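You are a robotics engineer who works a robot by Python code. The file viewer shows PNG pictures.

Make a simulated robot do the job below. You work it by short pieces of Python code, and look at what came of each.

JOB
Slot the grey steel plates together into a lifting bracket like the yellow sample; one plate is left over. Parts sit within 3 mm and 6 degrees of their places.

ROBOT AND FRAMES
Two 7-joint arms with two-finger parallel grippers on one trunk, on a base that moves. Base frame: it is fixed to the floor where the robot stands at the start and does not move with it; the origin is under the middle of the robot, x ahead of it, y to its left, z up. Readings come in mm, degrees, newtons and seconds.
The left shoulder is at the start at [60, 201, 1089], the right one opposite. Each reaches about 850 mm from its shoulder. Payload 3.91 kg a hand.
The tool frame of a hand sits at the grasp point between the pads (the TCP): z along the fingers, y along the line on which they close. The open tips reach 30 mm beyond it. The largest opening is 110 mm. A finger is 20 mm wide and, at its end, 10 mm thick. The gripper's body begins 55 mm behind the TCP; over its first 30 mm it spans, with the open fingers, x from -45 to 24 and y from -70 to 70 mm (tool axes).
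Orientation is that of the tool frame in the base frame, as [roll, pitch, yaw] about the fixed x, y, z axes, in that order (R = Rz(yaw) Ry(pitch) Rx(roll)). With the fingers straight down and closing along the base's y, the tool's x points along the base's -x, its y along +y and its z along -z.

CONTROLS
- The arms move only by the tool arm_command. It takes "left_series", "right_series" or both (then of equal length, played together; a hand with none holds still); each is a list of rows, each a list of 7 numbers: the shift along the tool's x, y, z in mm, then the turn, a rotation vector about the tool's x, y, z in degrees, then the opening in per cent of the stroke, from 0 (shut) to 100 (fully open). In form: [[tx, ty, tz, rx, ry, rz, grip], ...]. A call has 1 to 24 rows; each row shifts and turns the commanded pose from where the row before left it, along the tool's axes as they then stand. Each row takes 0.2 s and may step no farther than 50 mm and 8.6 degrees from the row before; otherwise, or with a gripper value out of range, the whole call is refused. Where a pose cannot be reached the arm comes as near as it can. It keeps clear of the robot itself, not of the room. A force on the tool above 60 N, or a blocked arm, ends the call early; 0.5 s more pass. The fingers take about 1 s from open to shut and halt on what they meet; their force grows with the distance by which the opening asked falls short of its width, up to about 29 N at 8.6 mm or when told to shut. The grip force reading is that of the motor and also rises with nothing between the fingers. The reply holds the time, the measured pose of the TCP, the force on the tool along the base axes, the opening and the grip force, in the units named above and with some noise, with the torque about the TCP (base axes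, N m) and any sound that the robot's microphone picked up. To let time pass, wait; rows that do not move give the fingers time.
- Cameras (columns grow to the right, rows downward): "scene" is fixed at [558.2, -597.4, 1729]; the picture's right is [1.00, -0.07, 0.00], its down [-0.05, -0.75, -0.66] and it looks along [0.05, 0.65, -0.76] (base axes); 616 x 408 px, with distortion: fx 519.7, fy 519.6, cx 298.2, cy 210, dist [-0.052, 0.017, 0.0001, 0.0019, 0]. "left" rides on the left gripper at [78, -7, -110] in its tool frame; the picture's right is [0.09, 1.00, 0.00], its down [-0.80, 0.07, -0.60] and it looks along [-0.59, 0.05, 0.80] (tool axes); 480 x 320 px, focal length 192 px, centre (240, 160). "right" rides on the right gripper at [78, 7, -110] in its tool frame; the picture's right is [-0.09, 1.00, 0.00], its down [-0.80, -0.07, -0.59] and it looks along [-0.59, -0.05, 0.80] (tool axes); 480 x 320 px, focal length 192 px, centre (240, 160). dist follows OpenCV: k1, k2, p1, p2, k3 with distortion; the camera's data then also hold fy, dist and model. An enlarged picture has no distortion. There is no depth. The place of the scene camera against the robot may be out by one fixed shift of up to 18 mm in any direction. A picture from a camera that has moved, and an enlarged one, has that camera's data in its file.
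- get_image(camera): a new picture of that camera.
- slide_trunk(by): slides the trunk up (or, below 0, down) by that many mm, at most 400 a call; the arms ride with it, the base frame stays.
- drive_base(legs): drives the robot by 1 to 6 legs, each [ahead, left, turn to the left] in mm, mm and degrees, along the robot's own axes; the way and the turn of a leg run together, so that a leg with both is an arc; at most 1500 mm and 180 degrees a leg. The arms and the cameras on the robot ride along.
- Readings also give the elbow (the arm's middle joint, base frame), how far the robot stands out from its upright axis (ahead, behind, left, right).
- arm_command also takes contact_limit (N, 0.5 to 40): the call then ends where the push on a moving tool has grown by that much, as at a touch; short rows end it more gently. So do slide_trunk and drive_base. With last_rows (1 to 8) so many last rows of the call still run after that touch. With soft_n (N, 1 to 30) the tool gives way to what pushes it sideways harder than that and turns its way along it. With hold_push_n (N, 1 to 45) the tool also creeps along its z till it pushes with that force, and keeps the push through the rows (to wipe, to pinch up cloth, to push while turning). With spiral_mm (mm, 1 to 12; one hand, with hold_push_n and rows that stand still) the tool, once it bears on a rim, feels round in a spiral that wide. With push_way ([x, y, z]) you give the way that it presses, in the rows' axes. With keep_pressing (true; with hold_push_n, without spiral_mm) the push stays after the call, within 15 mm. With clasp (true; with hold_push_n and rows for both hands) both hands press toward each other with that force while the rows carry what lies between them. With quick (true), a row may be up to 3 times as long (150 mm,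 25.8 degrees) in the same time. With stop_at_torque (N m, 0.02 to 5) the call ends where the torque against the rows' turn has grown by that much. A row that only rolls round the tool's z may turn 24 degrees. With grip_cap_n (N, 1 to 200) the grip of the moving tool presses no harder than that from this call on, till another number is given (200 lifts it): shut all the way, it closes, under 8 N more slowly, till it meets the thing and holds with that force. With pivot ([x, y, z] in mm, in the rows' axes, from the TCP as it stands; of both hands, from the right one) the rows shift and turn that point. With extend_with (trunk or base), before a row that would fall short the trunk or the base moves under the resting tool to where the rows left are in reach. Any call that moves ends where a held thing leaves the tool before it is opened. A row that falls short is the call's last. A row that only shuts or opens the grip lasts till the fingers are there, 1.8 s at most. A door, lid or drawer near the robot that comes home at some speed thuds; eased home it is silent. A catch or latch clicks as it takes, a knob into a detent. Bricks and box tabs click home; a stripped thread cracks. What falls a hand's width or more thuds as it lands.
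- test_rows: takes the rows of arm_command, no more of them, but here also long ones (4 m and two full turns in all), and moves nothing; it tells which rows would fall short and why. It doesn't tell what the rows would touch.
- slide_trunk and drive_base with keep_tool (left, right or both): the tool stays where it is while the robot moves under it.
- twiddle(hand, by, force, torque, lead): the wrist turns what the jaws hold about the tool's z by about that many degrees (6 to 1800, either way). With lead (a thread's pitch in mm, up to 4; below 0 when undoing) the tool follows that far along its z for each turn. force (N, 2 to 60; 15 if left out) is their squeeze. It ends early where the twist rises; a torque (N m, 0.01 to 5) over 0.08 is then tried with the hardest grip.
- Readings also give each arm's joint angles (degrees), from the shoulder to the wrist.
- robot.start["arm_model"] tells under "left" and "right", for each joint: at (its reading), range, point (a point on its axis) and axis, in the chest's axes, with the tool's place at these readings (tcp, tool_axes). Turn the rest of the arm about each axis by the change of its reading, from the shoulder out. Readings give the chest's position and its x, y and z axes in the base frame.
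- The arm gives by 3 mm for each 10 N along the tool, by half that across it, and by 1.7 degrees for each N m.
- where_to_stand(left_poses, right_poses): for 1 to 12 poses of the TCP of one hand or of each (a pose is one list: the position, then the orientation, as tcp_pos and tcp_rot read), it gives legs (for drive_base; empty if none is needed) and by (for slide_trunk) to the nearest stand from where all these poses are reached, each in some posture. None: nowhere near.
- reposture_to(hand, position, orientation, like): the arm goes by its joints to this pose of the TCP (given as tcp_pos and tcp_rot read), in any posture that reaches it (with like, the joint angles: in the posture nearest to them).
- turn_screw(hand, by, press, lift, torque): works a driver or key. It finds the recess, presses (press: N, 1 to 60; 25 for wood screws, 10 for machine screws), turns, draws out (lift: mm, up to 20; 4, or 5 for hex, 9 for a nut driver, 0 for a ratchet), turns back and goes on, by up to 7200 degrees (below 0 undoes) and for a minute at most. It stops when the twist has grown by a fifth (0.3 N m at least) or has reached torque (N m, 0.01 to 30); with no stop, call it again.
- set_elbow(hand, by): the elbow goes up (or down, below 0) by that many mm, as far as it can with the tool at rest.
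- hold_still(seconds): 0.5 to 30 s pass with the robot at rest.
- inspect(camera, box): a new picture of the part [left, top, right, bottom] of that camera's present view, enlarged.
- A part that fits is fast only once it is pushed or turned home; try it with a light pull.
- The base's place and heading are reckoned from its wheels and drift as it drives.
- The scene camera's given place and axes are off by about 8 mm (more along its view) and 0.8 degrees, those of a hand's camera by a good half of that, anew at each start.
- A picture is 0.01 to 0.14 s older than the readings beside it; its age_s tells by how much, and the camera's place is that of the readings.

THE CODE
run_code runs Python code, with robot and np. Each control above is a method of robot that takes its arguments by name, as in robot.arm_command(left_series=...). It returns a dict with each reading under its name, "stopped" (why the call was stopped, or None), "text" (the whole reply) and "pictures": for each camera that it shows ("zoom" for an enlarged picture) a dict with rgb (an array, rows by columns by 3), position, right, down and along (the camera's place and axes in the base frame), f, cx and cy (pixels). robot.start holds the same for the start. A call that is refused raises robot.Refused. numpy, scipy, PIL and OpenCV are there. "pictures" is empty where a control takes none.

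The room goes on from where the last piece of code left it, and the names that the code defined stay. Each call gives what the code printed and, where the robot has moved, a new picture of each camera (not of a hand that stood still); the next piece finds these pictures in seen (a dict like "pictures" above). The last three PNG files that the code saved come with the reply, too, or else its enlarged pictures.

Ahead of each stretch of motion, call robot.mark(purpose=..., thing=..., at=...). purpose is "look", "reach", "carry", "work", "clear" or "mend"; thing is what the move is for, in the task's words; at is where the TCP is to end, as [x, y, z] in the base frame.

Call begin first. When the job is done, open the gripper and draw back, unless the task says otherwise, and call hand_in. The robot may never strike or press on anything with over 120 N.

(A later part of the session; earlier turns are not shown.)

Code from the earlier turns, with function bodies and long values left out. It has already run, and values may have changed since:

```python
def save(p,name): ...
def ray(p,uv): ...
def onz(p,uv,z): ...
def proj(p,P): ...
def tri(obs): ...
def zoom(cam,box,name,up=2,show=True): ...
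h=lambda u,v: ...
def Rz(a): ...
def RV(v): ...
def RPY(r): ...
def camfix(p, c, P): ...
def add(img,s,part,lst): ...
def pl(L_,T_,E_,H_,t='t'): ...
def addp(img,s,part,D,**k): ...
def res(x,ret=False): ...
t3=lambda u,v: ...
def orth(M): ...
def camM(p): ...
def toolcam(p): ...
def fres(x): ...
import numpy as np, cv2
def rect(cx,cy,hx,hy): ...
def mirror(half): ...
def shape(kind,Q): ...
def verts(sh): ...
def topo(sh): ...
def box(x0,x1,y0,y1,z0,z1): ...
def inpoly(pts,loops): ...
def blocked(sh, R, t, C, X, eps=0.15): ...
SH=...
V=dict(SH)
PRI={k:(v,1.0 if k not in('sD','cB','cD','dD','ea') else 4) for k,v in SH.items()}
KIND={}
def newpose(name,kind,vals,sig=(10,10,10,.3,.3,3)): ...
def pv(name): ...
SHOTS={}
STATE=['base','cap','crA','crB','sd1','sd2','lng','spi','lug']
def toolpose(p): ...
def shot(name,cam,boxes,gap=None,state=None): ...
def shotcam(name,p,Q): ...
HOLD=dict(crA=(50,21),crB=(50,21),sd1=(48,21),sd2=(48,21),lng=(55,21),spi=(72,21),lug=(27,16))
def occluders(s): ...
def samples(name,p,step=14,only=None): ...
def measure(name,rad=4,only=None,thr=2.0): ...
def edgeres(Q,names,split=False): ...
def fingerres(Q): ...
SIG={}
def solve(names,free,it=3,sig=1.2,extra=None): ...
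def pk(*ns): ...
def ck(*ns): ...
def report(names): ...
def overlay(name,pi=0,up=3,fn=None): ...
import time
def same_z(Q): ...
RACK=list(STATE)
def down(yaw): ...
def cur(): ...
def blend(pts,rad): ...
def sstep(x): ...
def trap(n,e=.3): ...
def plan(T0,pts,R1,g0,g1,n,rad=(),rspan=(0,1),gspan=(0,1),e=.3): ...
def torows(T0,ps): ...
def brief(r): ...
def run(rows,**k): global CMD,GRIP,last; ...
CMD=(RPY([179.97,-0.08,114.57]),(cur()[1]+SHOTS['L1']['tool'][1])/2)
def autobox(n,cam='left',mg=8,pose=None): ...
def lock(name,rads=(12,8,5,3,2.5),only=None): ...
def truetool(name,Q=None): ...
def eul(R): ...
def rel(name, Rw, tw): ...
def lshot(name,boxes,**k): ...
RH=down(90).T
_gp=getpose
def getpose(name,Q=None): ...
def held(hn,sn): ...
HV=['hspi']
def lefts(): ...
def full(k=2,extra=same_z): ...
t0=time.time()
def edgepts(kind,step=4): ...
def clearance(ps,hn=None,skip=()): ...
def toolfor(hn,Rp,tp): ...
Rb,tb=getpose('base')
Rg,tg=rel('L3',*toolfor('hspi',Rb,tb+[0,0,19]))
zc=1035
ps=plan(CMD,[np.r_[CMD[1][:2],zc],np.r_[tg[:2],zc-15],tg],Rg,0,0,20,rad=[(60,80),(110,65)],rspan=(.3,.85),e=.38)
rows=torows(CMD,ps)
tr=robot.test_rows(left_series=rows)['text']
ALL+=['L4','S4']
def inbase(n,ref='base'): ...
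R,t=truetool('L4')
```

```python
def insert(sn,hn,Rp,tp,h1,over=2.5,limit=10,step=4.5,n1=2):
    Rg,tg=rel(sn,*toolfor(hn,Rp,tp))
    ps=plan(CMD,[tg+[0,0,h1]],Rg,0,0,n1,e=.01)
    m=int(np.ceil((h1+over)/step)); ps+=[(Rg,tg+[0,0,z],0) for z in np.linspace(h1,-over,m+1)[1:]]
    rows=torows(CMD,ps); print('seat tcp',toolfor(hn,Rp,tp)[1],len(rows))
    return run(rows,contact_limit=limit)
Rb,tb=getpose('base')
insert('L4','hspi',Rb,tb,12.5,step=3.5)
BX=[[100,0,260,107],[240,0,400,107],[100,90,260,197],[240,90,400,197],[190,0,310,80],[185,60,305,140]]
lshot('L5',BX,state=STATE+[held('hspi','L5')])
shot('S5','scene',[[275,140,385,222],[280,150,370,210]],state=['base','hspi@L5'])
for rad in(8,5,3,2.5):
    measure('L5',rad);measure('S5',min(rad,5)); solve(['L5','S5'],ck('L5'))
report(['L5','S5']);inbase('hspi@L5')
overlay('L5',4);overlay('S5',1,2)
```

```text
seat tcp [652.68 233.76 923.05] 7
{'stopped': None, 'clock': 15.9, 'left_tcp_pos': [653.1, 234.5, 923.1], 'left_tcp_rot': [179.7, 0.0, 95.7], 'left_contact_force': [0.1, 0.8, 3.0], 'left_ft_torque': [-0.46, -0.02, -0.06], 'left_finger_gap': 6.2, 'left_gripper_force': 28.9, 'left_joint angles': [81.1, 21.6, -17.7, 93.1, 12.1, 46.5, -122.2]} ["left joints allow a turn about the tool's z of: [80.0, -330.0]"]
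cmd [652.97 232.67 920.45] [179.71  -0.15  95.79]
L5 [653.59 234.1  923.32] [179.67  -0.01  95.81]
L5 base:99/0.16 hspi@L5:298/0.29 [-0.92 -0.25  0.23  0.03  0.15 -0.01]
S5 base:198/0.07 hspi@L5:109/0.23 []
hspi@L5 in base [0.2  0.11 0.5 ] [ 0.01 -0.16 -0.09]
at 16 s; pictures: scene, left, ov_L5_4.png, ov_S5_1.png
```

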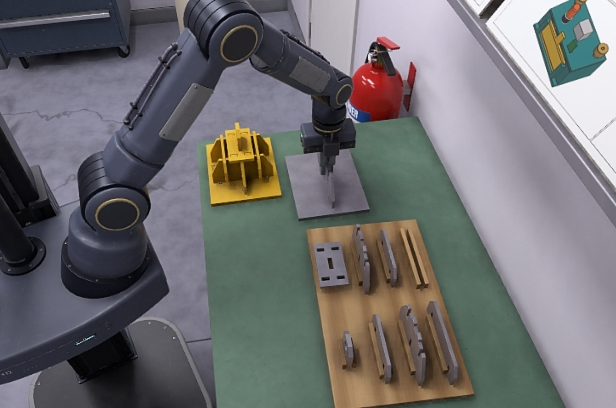

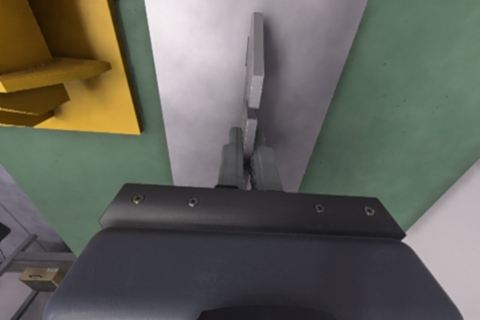

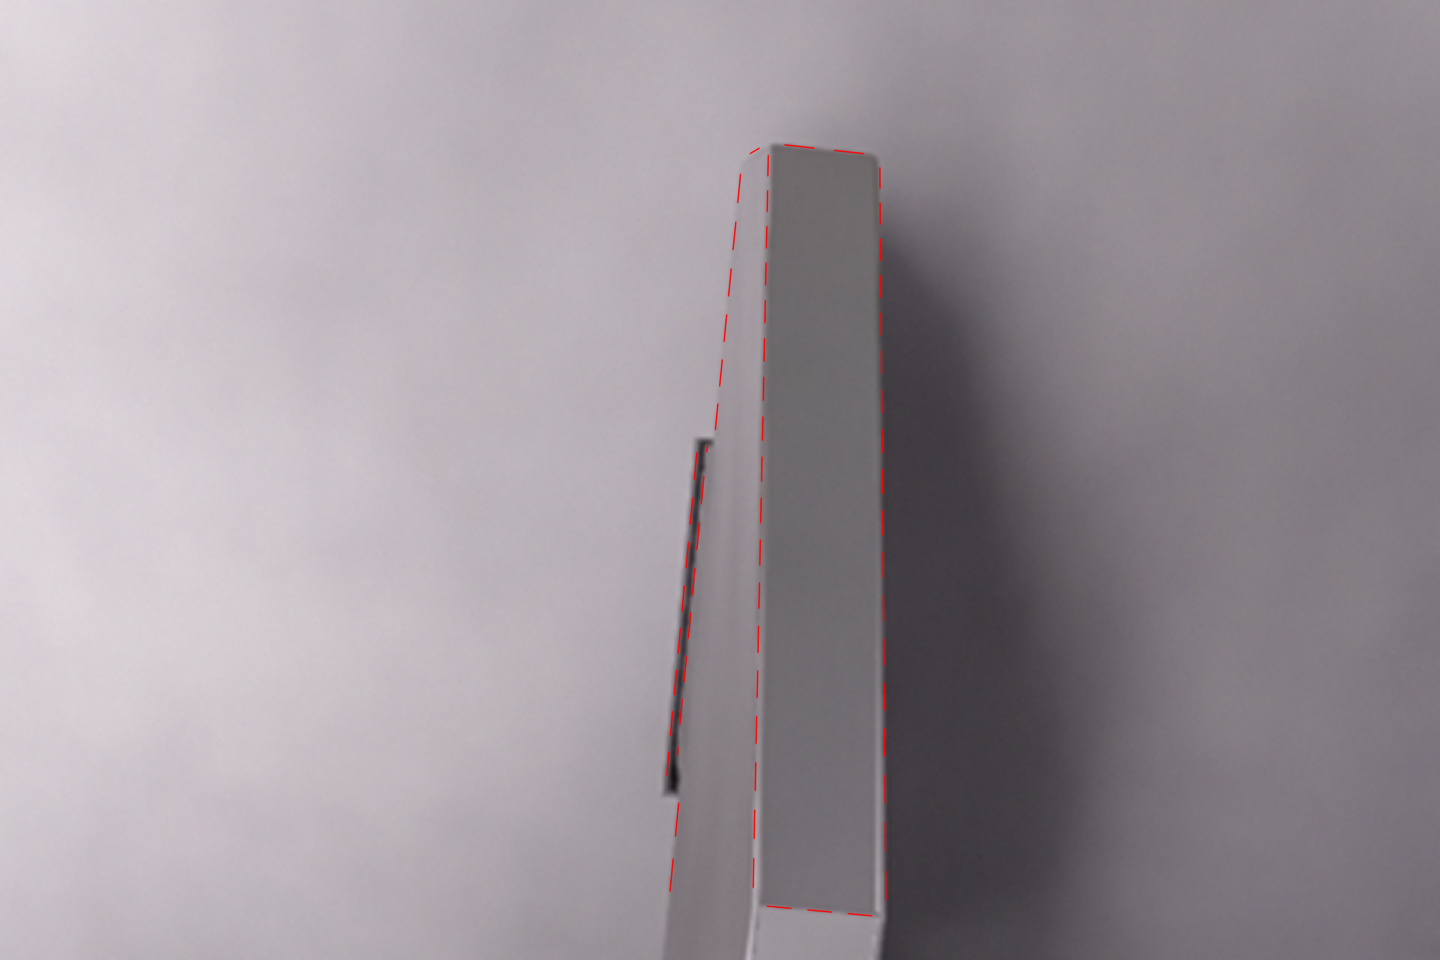

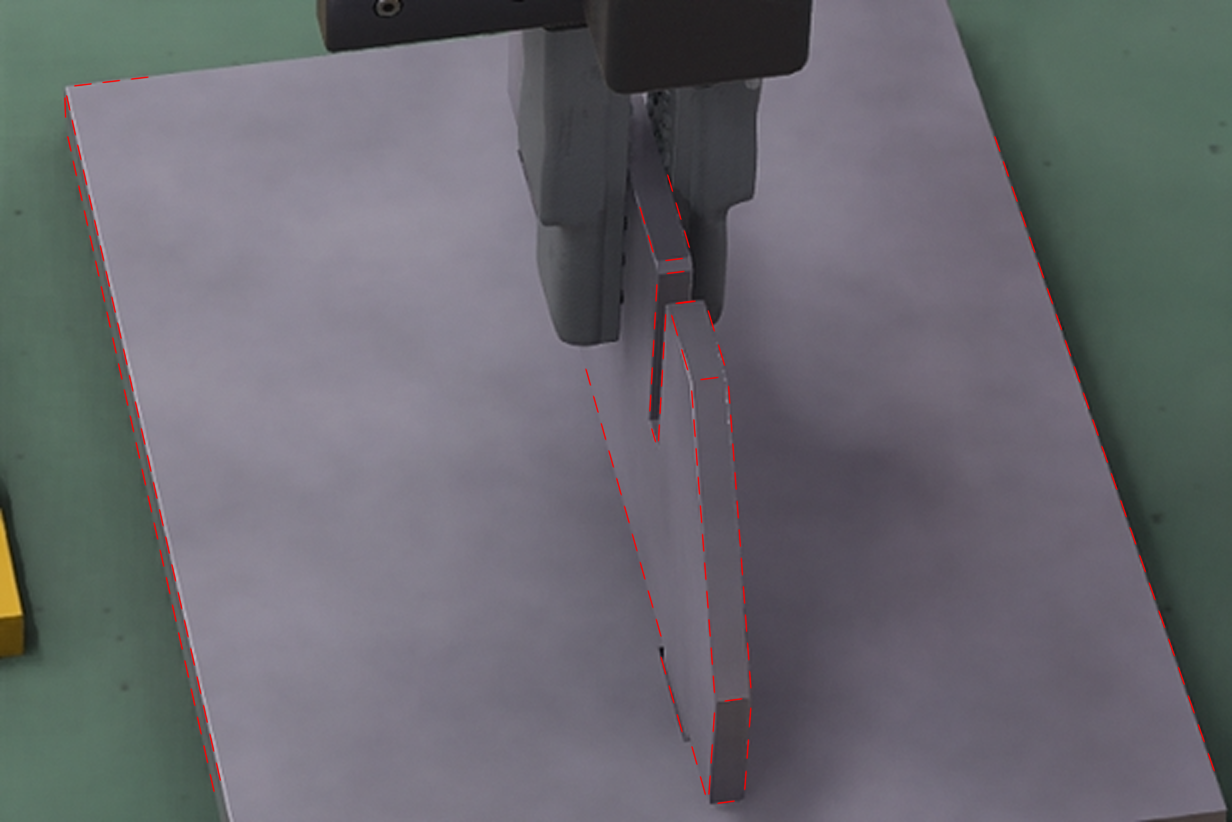

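```python
OFF=np.array([-0.1,1.0,0.3]);OA=0.14
def cmdfor(R,t): return Rz(-OA)@R,t-OFF
def placed(n,hn,sn):
    R,t=getpose(hn+'@'+sn); newpose(n,KIND[hn],(*t,0,0,eul(R)[2]),(2,2,2,.3,1,1)); STATE.append(n)
placed('Pspi','hspi','L5')
robot.mark(purpose='clear',thing='grey spine plate',at=[float(x) for x in CMD[1]+[0,0,50]])
run([[0,0,0,0,0,0,24]])
Rs,ts=getpose('crA');Rg,tg=cmdfor(down(V['crA_a']+90),ts+Rs@[0,-19,68])
zc=1000
ps=plan(CMD,[np.r_[CMD[1][:2],zc],np.r_[tg[:2],zc+5],tg],Rg,24,18,17,rad=[(45,80),(80,45)],rspan=(.25,.8),gspan=(.8,1),e=.38)
clearance(ps);rows=torows(CMD,ps);print(np.abs(np.array(rows)).max(0));tr=robot.test_rows(left_series=rows)['text'];print(tr)
if tr.startswith('every'):
    robot.mark(purpose='reach',thing='first grey cross plate',at=[float(x) for x in tg])
    run(rows)
    lshot('L6',[[30,0,240,140],[260,0,470,140],[190,0,310,80],[185,60,305,140]])
    lock('L6',(8,5,3,2.5));solve(['L6'],ck('L6'));report(['L6'])
    R,t=truetool('L6');print(t-CMD[1],eul(R),'part in tool',RH.T@R.T@(ts-t),eul(RH.T@R.T@Rs))
    shot('S6','scene',[[275,130,385,222],[280,140,370,210]],state=['base','Pspi']);overlay('S6',1,2)
```

```text
{'stopped': None, 'clock': 17.2, 'left_tcp_pos': [653.3, 234.7, 923.1], 'left_tcp_rot': [179.9, -0.2, 95.8], 'left_contact_force': [0.1, 0.0, 0.4], 'left_ft_torque': [0.05, -0.03, 0.0], 'left_finger_gap': 26.9, 'left_gripper_force': 0.1, 'left_joint angles': [81.1, 21.7, -17.8, 92.9, 11.9, 46.7, -122.0]} ["left joints allow a turn about the tool's z of: [60.0, -330.0]"]
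cmd [652.97 232.67 920.45] [179.71  -0.15  95.79]
Pspi:10 Pspi:10 Pspi:10 Pspi:19 Pspi:35 Pspi:42 Pspi:44 Pspi:49 crA:39 crA:36 crA:35 crA:30 crA:17 crA:10 crA:9 crA:8 crA:7
[30.36  3.34 22.11  0.03  0.02  0.37 24.  ]
every row is in reach
{'stopped': None, 'clock': 21.9, 'left_tcp_pos': [700.2, -25.1, 929.3], 'left_tcp_rot': [180.0, 0.0, 92.5], 'left_contact_force': [0.1, -0.1, -0.1], 'left_ft_torque': [0.0, 0.02, 0.03], 'left_finger_gap': 18.9, 'left_gripper_force': 0.1, 'left_joint angles': [49.5, 22.6, -10.0, 94.4, -9.1, 46.5, -75.1]} ["left joints allow a turn about the tool's z of: [110.0, -300.0]"]
cmd [698.84 -25.98 927.54] [180.     0.    92.57]
L6 [699.48 -24.98 928.14] [179.97   0.03  92.45]
L6 cap:201/0.26 crA:136/0.29 sd1:40/0.32 [ 0.37  0.11  0.77  0.07 -0.04  0.02]
[1.02 1.11 1.37] [179.93  -0.04  92.46] part in tool [ -1.3   18.88 -69.08] [-0.04  0.08  0.24]
at 22 s; pictures: scene, left, ov_S6_1.png
```

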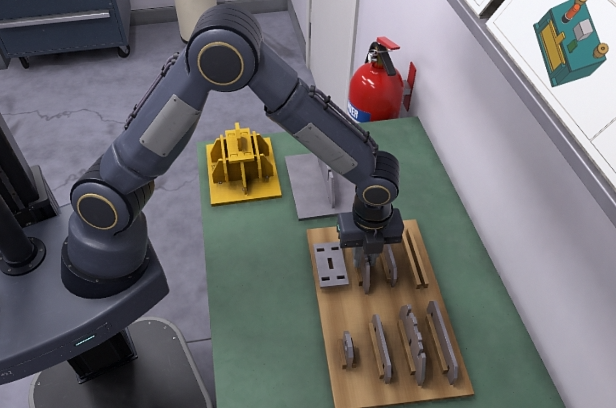

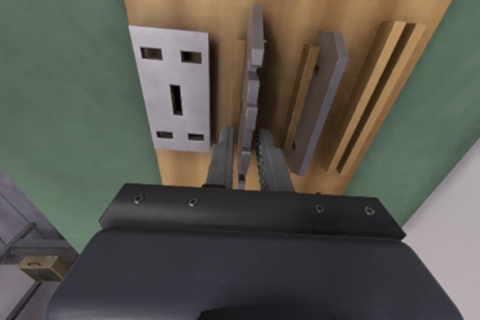

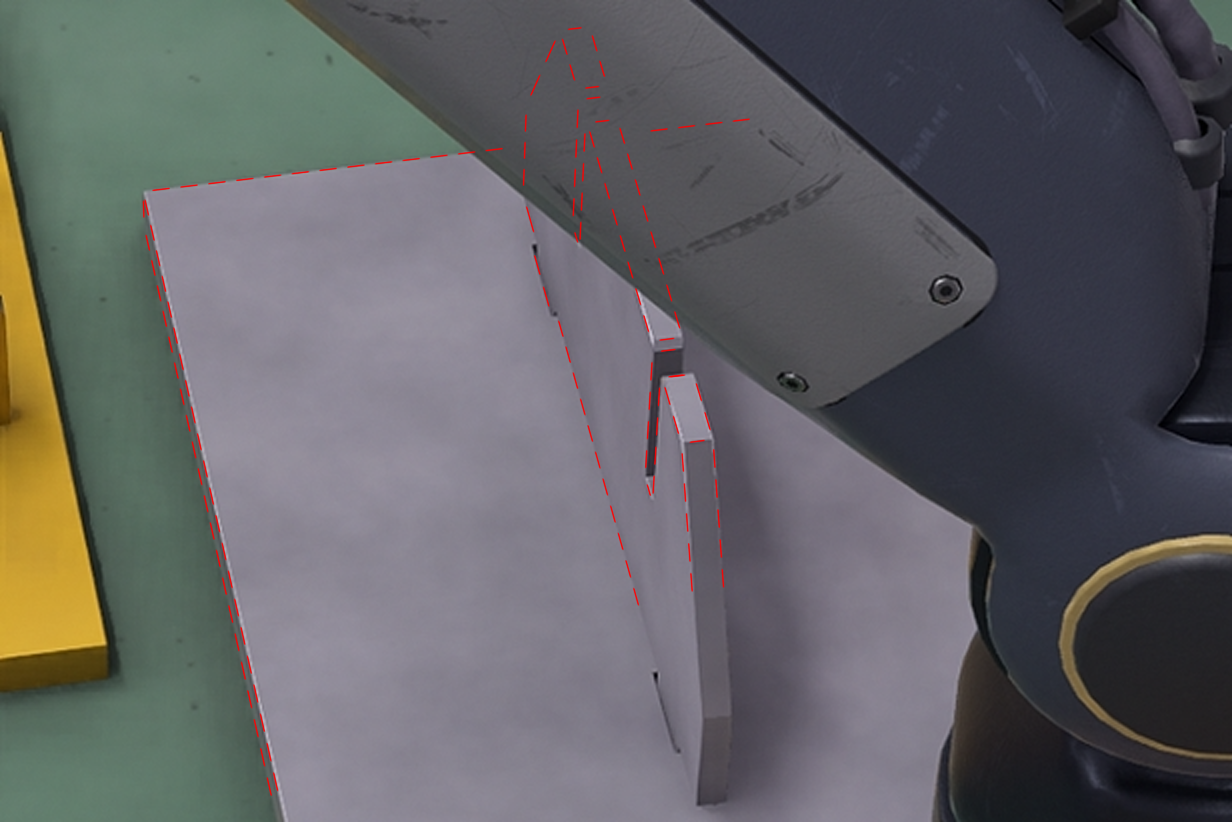

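```python
def rebase(sn):
    global CMD
    CMD=cmdfor(*truetool(sn))
def close_on(sn,n,loc):
    rebase(sn); Rs,ts=getpose(n); R,t=truetool(sn); l=Rs.T@(t-ts); l[0]=0
    Rg,tg=cmdfor(Rz(V[n+'_a']+90-eul(R)[2])@R,ts+Rs@l)
    run(torows(CMD,[(Rg,tg,0)])+[[0,0,0,0,0,0,0]]); return l
l=close_on('L6','crA',None)
def took(n,hn,sn,l,boxes):
    newpose(hn,KIND[n],(*(-l),0,0,0),(.05,2,2,.25,.05,.05)); STATE.remove(n); HV.append(hn)
    lshot(sn,boxes,state=STATE+[held(hn,sn)])
    lock(sn,(8,5,3),only=STATE)
    for rad in(6,4,2.5): measure(sn,rad); solve([sn],pk(hn)+ck(sn))
    report([sn]);print(hn,pv(hn),np.array([SIG[k] for k in pk(hn)])); inbase(hn+'@'+sn,n)
took('crA','hcrA','L7',l,[[30,0,240,140],[260,0,470,140],[190,0,310,80],[185,60,305,140]])
ALL+=['L5','S5','L6','L7'];full(1);print(pv('hcrA'));inbase('hcrA@L7','crA');inbase('hspi@L5')
rebase('L7')
Rb,tb=getpose('base')
Rg,tg=cmdfor(*toolfor('hcrA',Rb@Rz(90),tb+Rb@[0,35,70+10]))
zc=1040
ps=plan(CMD,[np.r_[CMD[1][:2],zc],np.r_[tg[:2],zc],tg],Rg,0,0,20,rad=[(70,80),(90,35)],rspan=(.25,.95),e=.35)
clearance(ps,'hcrA');rows=torows(CMD,ps);print(np.abs(np.array(rows)).max(0),tg);tr=robot.test_rows(left_series=rows)['text'];print(tr)
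overlay('L7',2);overlay('L7',3)
```

```text
{'stopped': None, 'clock': 22.7, 'left_tcp_pos': [698.4, -24.4, 928.6], 'left_tcp_rot': [-180.0, -0.1, 92.8], 'left_contact_force': [-1.2, 0.2, 2.3], 'left_ft_torque': [0.01, 0.03, -0.04], 'left_finger_gap': 6.0, 'left_gripper_force': 28.9, 'left_joint angles': [49.3, 22.5, -10.2, 94.6, -9.1, 46.4, -74.6]} ["left joints allow a turn about the tool's z of: [110.0, -300.0]"]
cmd [698.84 -25.92 928.61] [179.93  -0.04  92.57]
L7 [698.35 -25.75 929.3 ] [-179.97    0.     92.95]
L7 cap:212/0.35 sd1:40/0.33 hcrA@L7:135/0.23 [ 0.21  1.34 -0.29  0.05 -0.05 -0.03]
hcrA [  0.05  18.64 -69.14   0.12   0.05  -0.05] [0.04 0.14 0.33 0.13 0.03 0.04]
hcrA@L7 in crA [-0.13  0.27  0.04] [0.16 0.02 0.16]
[  0.03  18.62 -69.04   0.07   0.04  -0.04]
hcrA@L7 in crA [-0.07  0.14  0.  ] [0.1  0.04 0.2 ]
hspi@L5 in base [0.17 0.1  0.51] [ 0.01 -0.21 -0.06]
HcrA:0 HcrA:0 HcrA:2 HcrA:21 HcrA:43 sd1:61 Pspi:65 Pspi:51 Pspi:44 Pspi:44 Pspi:43 Pspi:43 Pspi:43 Pspi:43 Pspi:41 Pspi:37 Pspi:30 Pspi:20 Pspi:12 Pspi:9
[25.79 21.28 22.1   0.01  0.01  7.74  0.  ] [ 667.8   269.59 1006.02]
every row is in reach
at 23 s; pictures: scene, left, ov_L7_2.png, ov_L7_3.png
```

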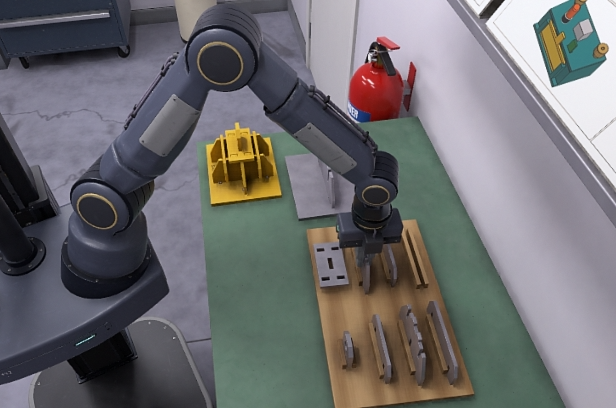

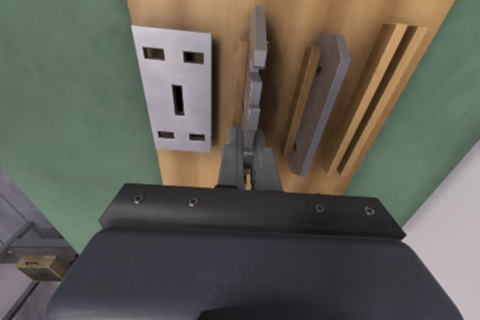

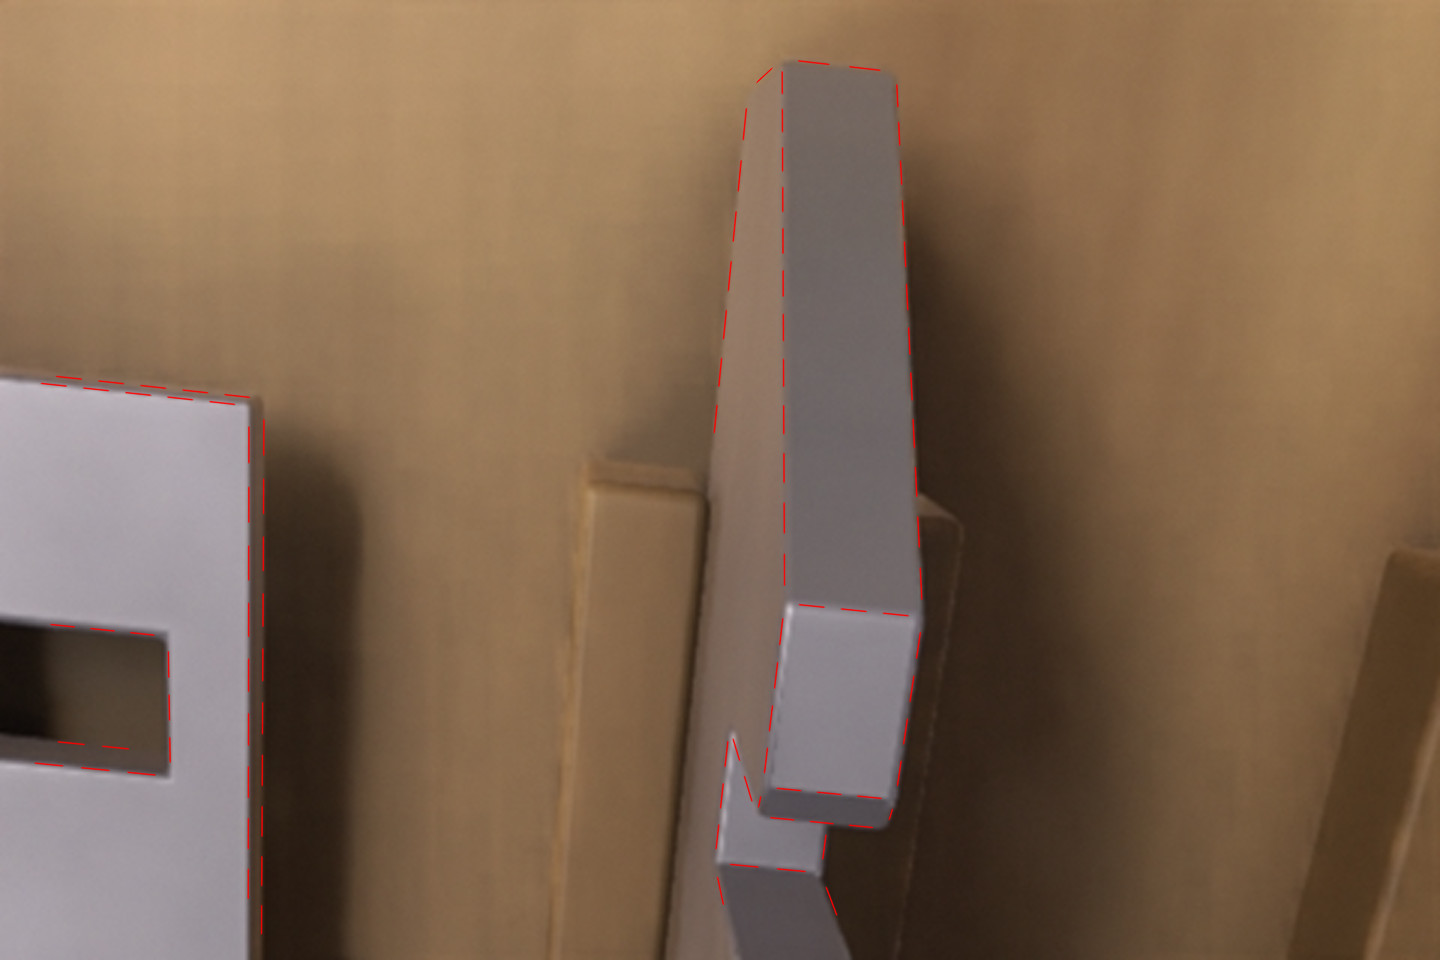

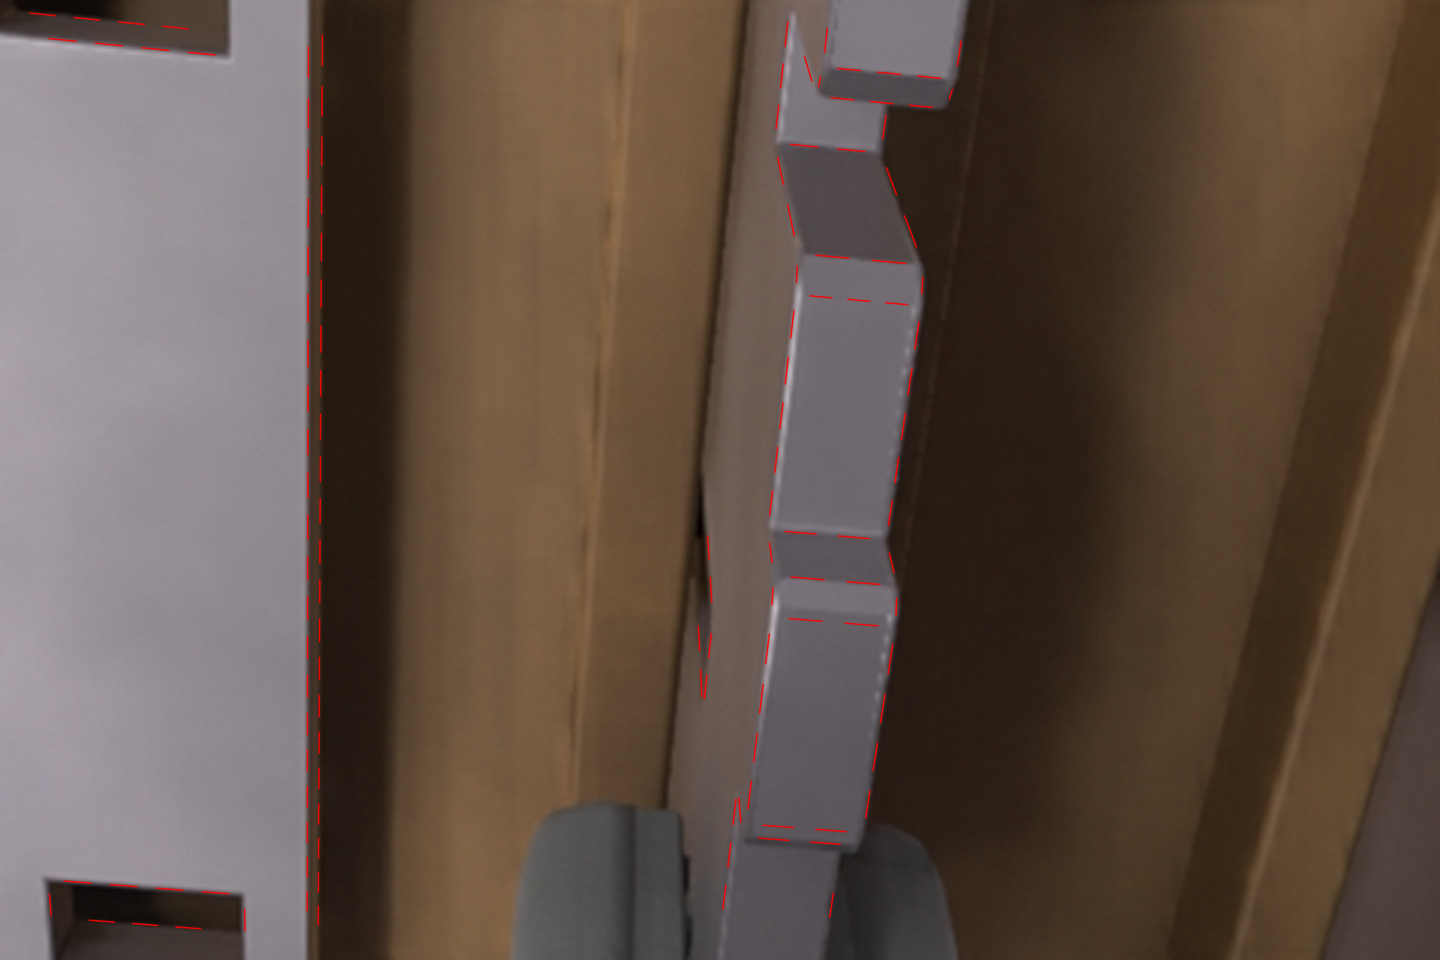

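```python
robot.mark(purpose='carry',thing='first grey cross plate',at=[float(x) for x in tg-[0,0,80]])
run(rows)
PL=['Pspi']
def hover(i,hn,sboxes,lboxes=BX,sig=(.05,.3,.4,.4,.05,.05)):
    L_,S_=f'L{i}',f'S{i}'; h2=hn+'b'
    newpose(h2,KIND[hn],pv(hn),sig)
    lshot(L_,lboxes,state=STATE+[held(h2,L_)]); shot(S_,'scene',sboxes,state=['base']+PL+[h2+'@'+L_])
    lock(L_,(10,6,4),only=STATE)
    for rad in(6,4,2.5,2.5):
        measure(L_,rad);measure(S_,min(rad,4)); solve([L_,S_],ck(L_)+pk(h2,*PL)+['base_x','base_y','base_a'])
    report([L_,S_]);print('base',pv('base'));print(h2,pv(h2),pv(h2)-pv(hn))
    for n in PL+[h2+'@'+L_]: inbase(n)
    R,t=truetool(L_);print('true-cmd',t-CMD[1],eul(R))
hover(8,'hcrA',[[272,125,392,222],[282,122,378,190]])
overlay('L8',2);overlay('L8',5);overlay('S8',1,2)
```

```text
{'stopped': None, 'clock': 27.3, 'left_tcp_pos': [666.7, 270.4, 1004.0], 'left_tcp_rot': [-179.9, 0.2, -174.4], 'left_contact_force': [-0.2, -1.1, -3.9], 'left_ft_torque': [0.02, -0.07, -0.01], 'left_finger_gap': 6.0, 'left_gripper_force': 29.1, 'left_joint angles': [74.3, 19.3, -32.9, 81.9, 17.3, 62.7, -38.5]} ["left joints allow a turn about the tool's z of: [140.0, -240.0]"]
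cmd [ 667.8   269.59 1006.02] [ 179.97    0.07 -174.21]
L8 [ 666.34  270.73 1005.32] [-179.83    0.25 -174.38]
L8 base:172/0.12 Pspi:201/0.19 hcrAb@L8:359/0.28 [-1.22 -1.27 -1.32 -0.02  0.08  0.02]
S8 base:190/0.12 Pspi:128/0.17 hcrAb@L8:155/0.17 []
base [652.91 233.91 857.26  -0.     0.     5.91]
hcrAb [  0.    18.47 -69.07  -0.06   0.04  -0.01] [-0.03 -0.15 -0.04 -0.13  0.01  0.03]
Pspi in base [0.32 0.57 0.07] [-0.02 -0.01  0.01]
hcrAb@L8 in base [-2.46 33.97 77.61] [-0.23  0.22 89.72]
true-cmd [-2.68 -0.14 -2.03] [-179.82    0.17 -174.36]
at 27 s; pictures: scene, left, ov_L8_2.png, ov_L8_5.png, ov_S8_1.png
```

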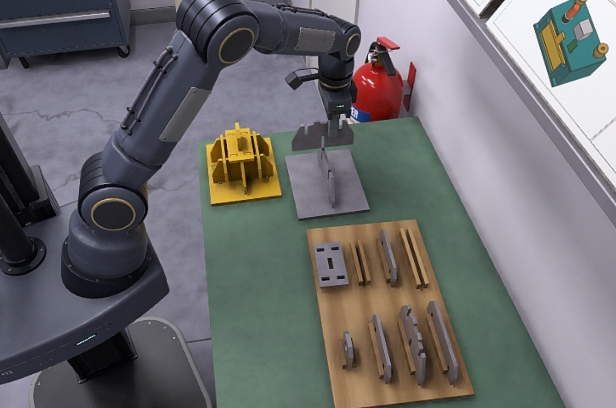

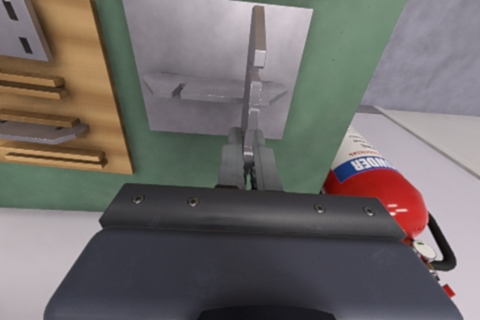

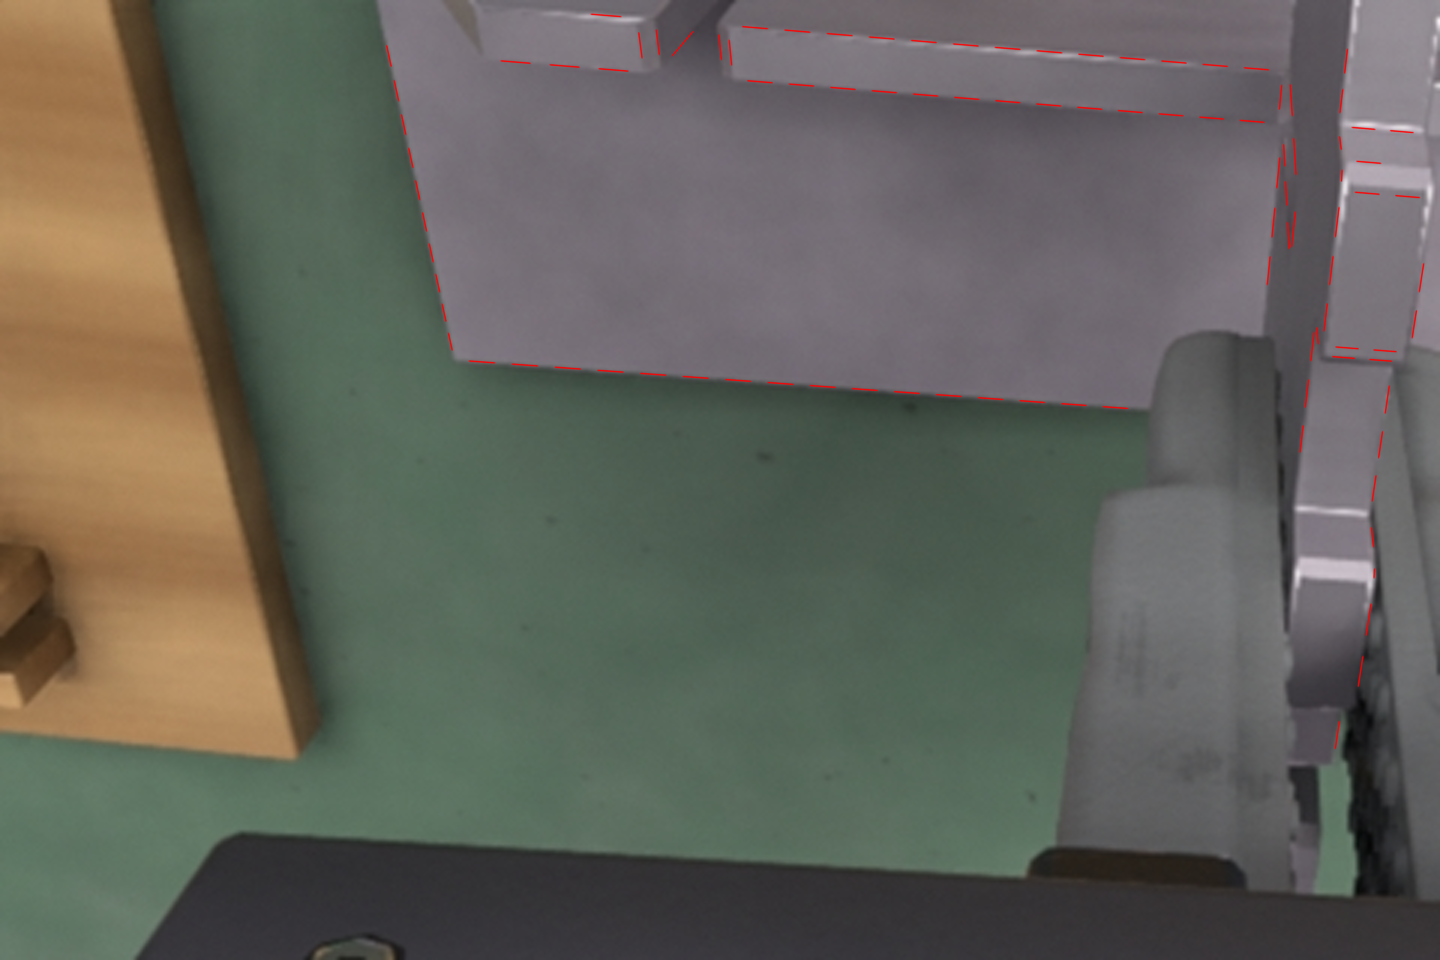

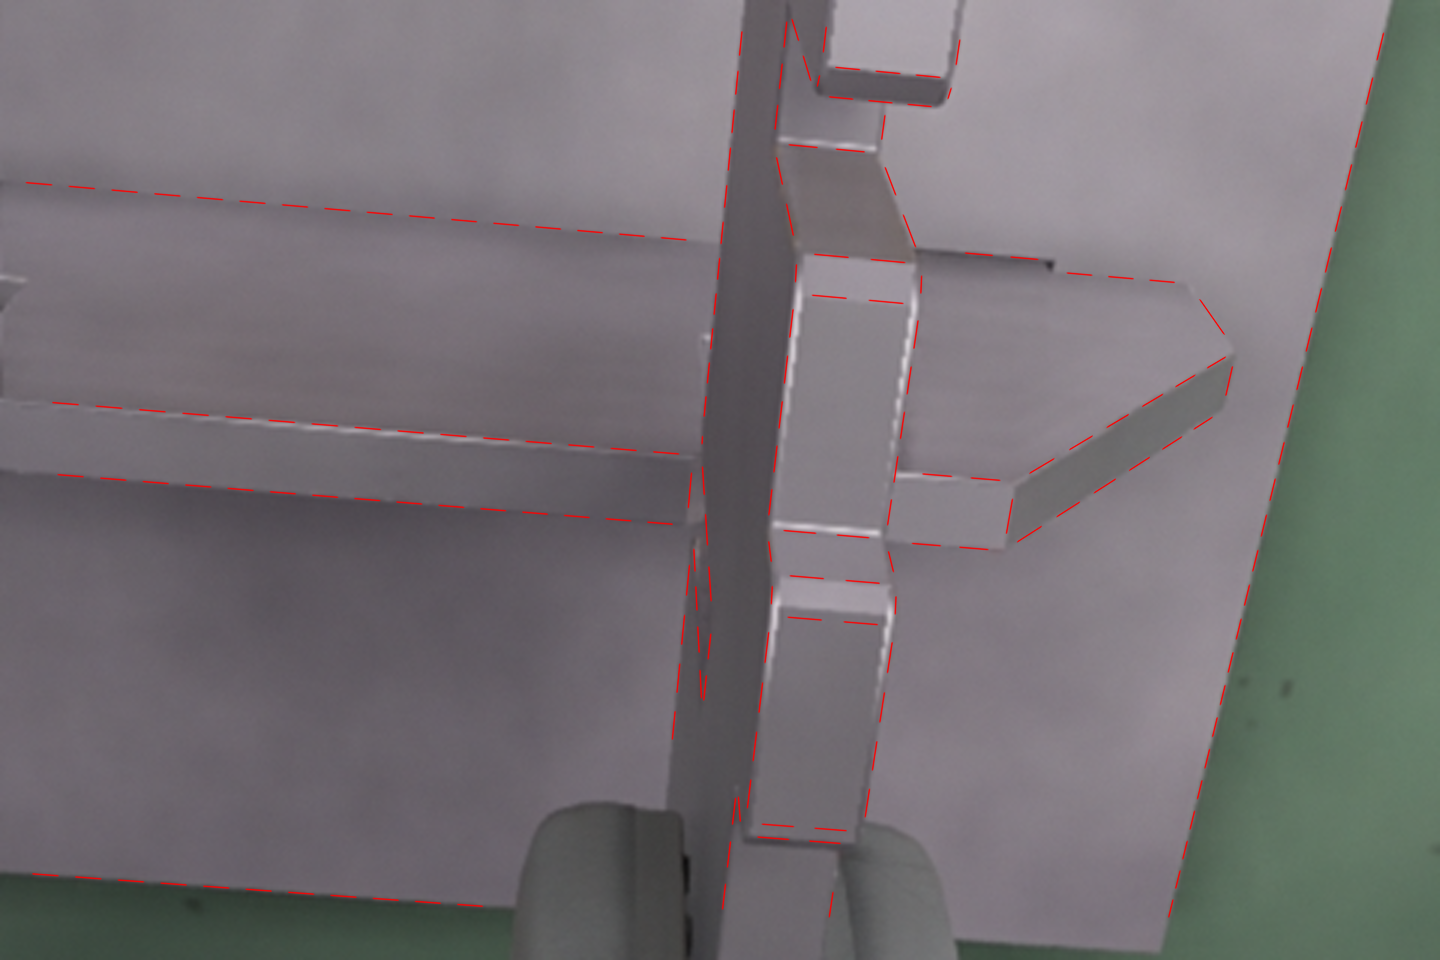

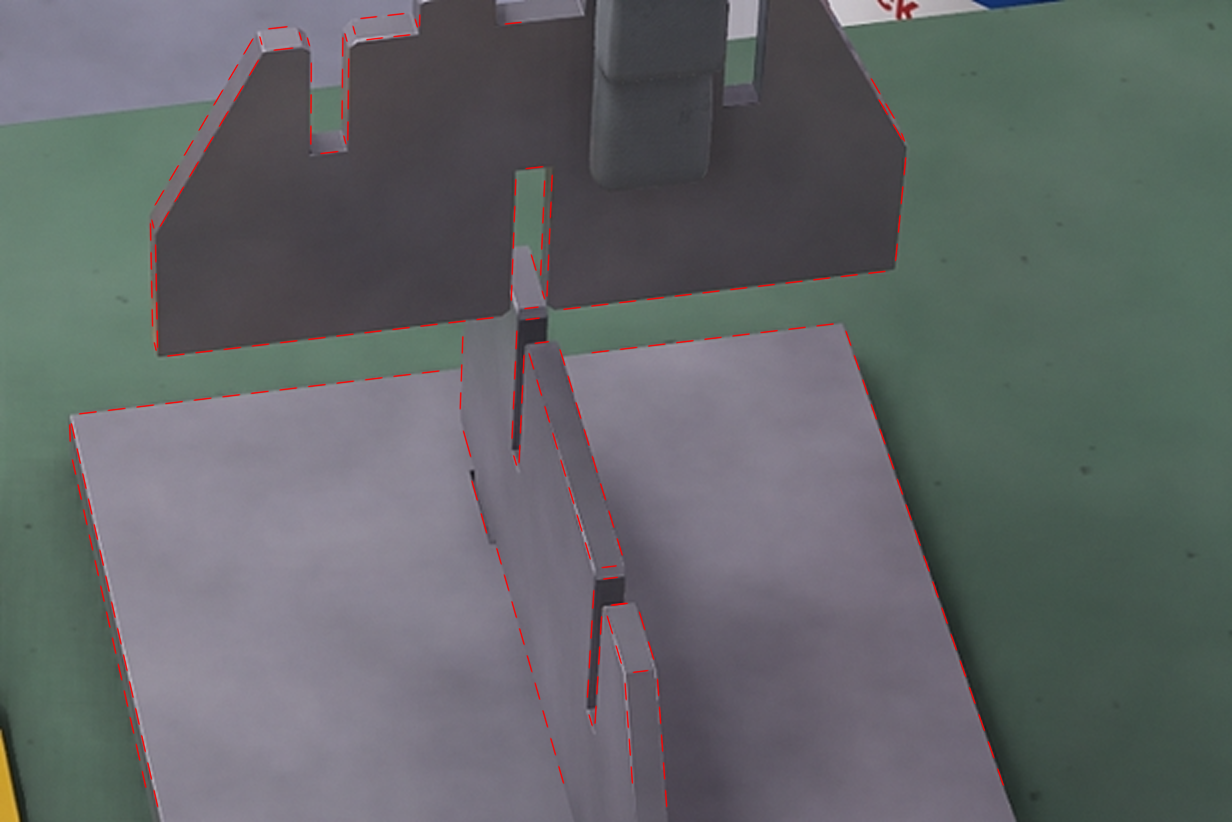

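```python
ALL+=['L8','S8'];HV+=['hcrAb','Pspi'];full(2);report(['L4','L7','L8','S8'])
print({k:(round(V[k],2),round(float(SIG[k]),2)) for k in ck('s','l')})
inbase('Pspi');inbase('hcrAb@L8','Pspi');print(pv('base'))
Rp,tp=getpose('Pspi');R8,t8=getpose('hcrAb@L8');e=Rp.T@(t8-tp)
if abs(e[0]+2.8)<.6 and abs(e[1]-33.4)<.6:
    Rp=Rz(V['Pspi_a']);tp[2]=V['base_z']
    insert('L8','hcrAb',Rp@Rz(90),tp+Rp@[0,35,0],73,step=5,limit=10)
    lshot('L9',BX,state=STATE+[held('hcrAb','L9')]);shot('S9','scene',[[272,125,392,222],[282,135,378,203]],state=['base','Pspi','hcrAb@L9'])
    lock('L9',(10,6,4),only=STATE)
    for rad in(5,3,2.5):
        measure('L9',rad);measure('S9',min(rad,4)); solve(['L9','S9'],ck('L9')+pk('Pspi'))
    report(['L9','S9']);inbase('Pspi');inbase('hcrAb@L9')
    overlay('L9',5);overlay('S9',1,2)
```

```text
L4 base:99/0.08 hspi@L4:290/0.16 [ 0.83  0.56  0.29  0.02  0.07 -0.02]
L7 cap:213/0.19 sd1:40/0.38 hcrA@L7:136/0.21 [ 0.39  1.2  -0.23  0.03 -0.   -0.04]
L8 base:172/0.09 Pspi:200/0.20 hcrAb@L8:359/0.24 [-0.81 -0.86 -0.95  0.    0.05 -0.01]
S8 base:190/0.09 Pspi:130/0.17 hcrAb@L8:149/0.14 []
{'s_dx': (-23.98, 0.92), 's_dy': (2.07, 0.89), 's_dz': (-0.6, 0.7), 's_rx': (-0.17, 0.04), 's_ry': (-0.1, 0.05), 's_rz': (-0.04, 0.04), 'l_dx': (-5.12, 0.1), 'l_dy': (-0.39, 0.21), 'l_dz': (-3.61, 0.28), 'l_rx': (0.41, 0.06), 'l_ry': (0.28, 0.03), 'l_rz': (0.21, 0.03)}
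Pspi in base [0.34 0.54 0.07] [0.01 0.01 0.02]
hcrAb@L8 in Pspi [-2.76 33.37 77.56] [-0.26  0.21 89.71]
[653.09 234.41 857.71  -0.    -0.     5.86]
seat tcp [668.41 271.65 926.66] 18
{'stopped': None, 'clock': 31.2, 'left_tcp_pos': [670.5, 272.2, 925.9], 'left_tcp_rot': [180.0, -0.1, -174.1], 'left_contact_force': [-0.1, 0.2, 2.0], 'left_ft_torque': [-0.04, 0.31, 0.05], 'left_finger_gap': 6.0, 'left_gripper_force': 29.0, 'left_joint angles': [77.1, 27.7, -30.4, 84.0, 22.3, 53.5, -41.3]} ["left joints allow a turn about the tool's z of: [160.0, -240.0]"]
cmd [670.68 271.37 925.82] [ 179.76   -0.18 -173.92]
L9 [670.71 273.16 926.23] [-179.96   -0.05 -173.82]
L9 base:85/0.07 Pspi:235/0.21 hcrAb@L9:339/0.30 [-1.78 -1.02  0.4  -0.02  0.07 -0.13]
S9 base:168/0.13 Pspi:118/0.20 hcrAb@L9:143/0.16 []
Pspi in base [0.48 0.41 0.03] [-0.04 -0.06 -0.08]
hcrAb@L9 in base [ 0.81 35.81 -0.  ] [ 0.07  0.1  90.17]
at 31 s; pictures: scene, left, ov_L9_5.png, ov_S9_1.png
```

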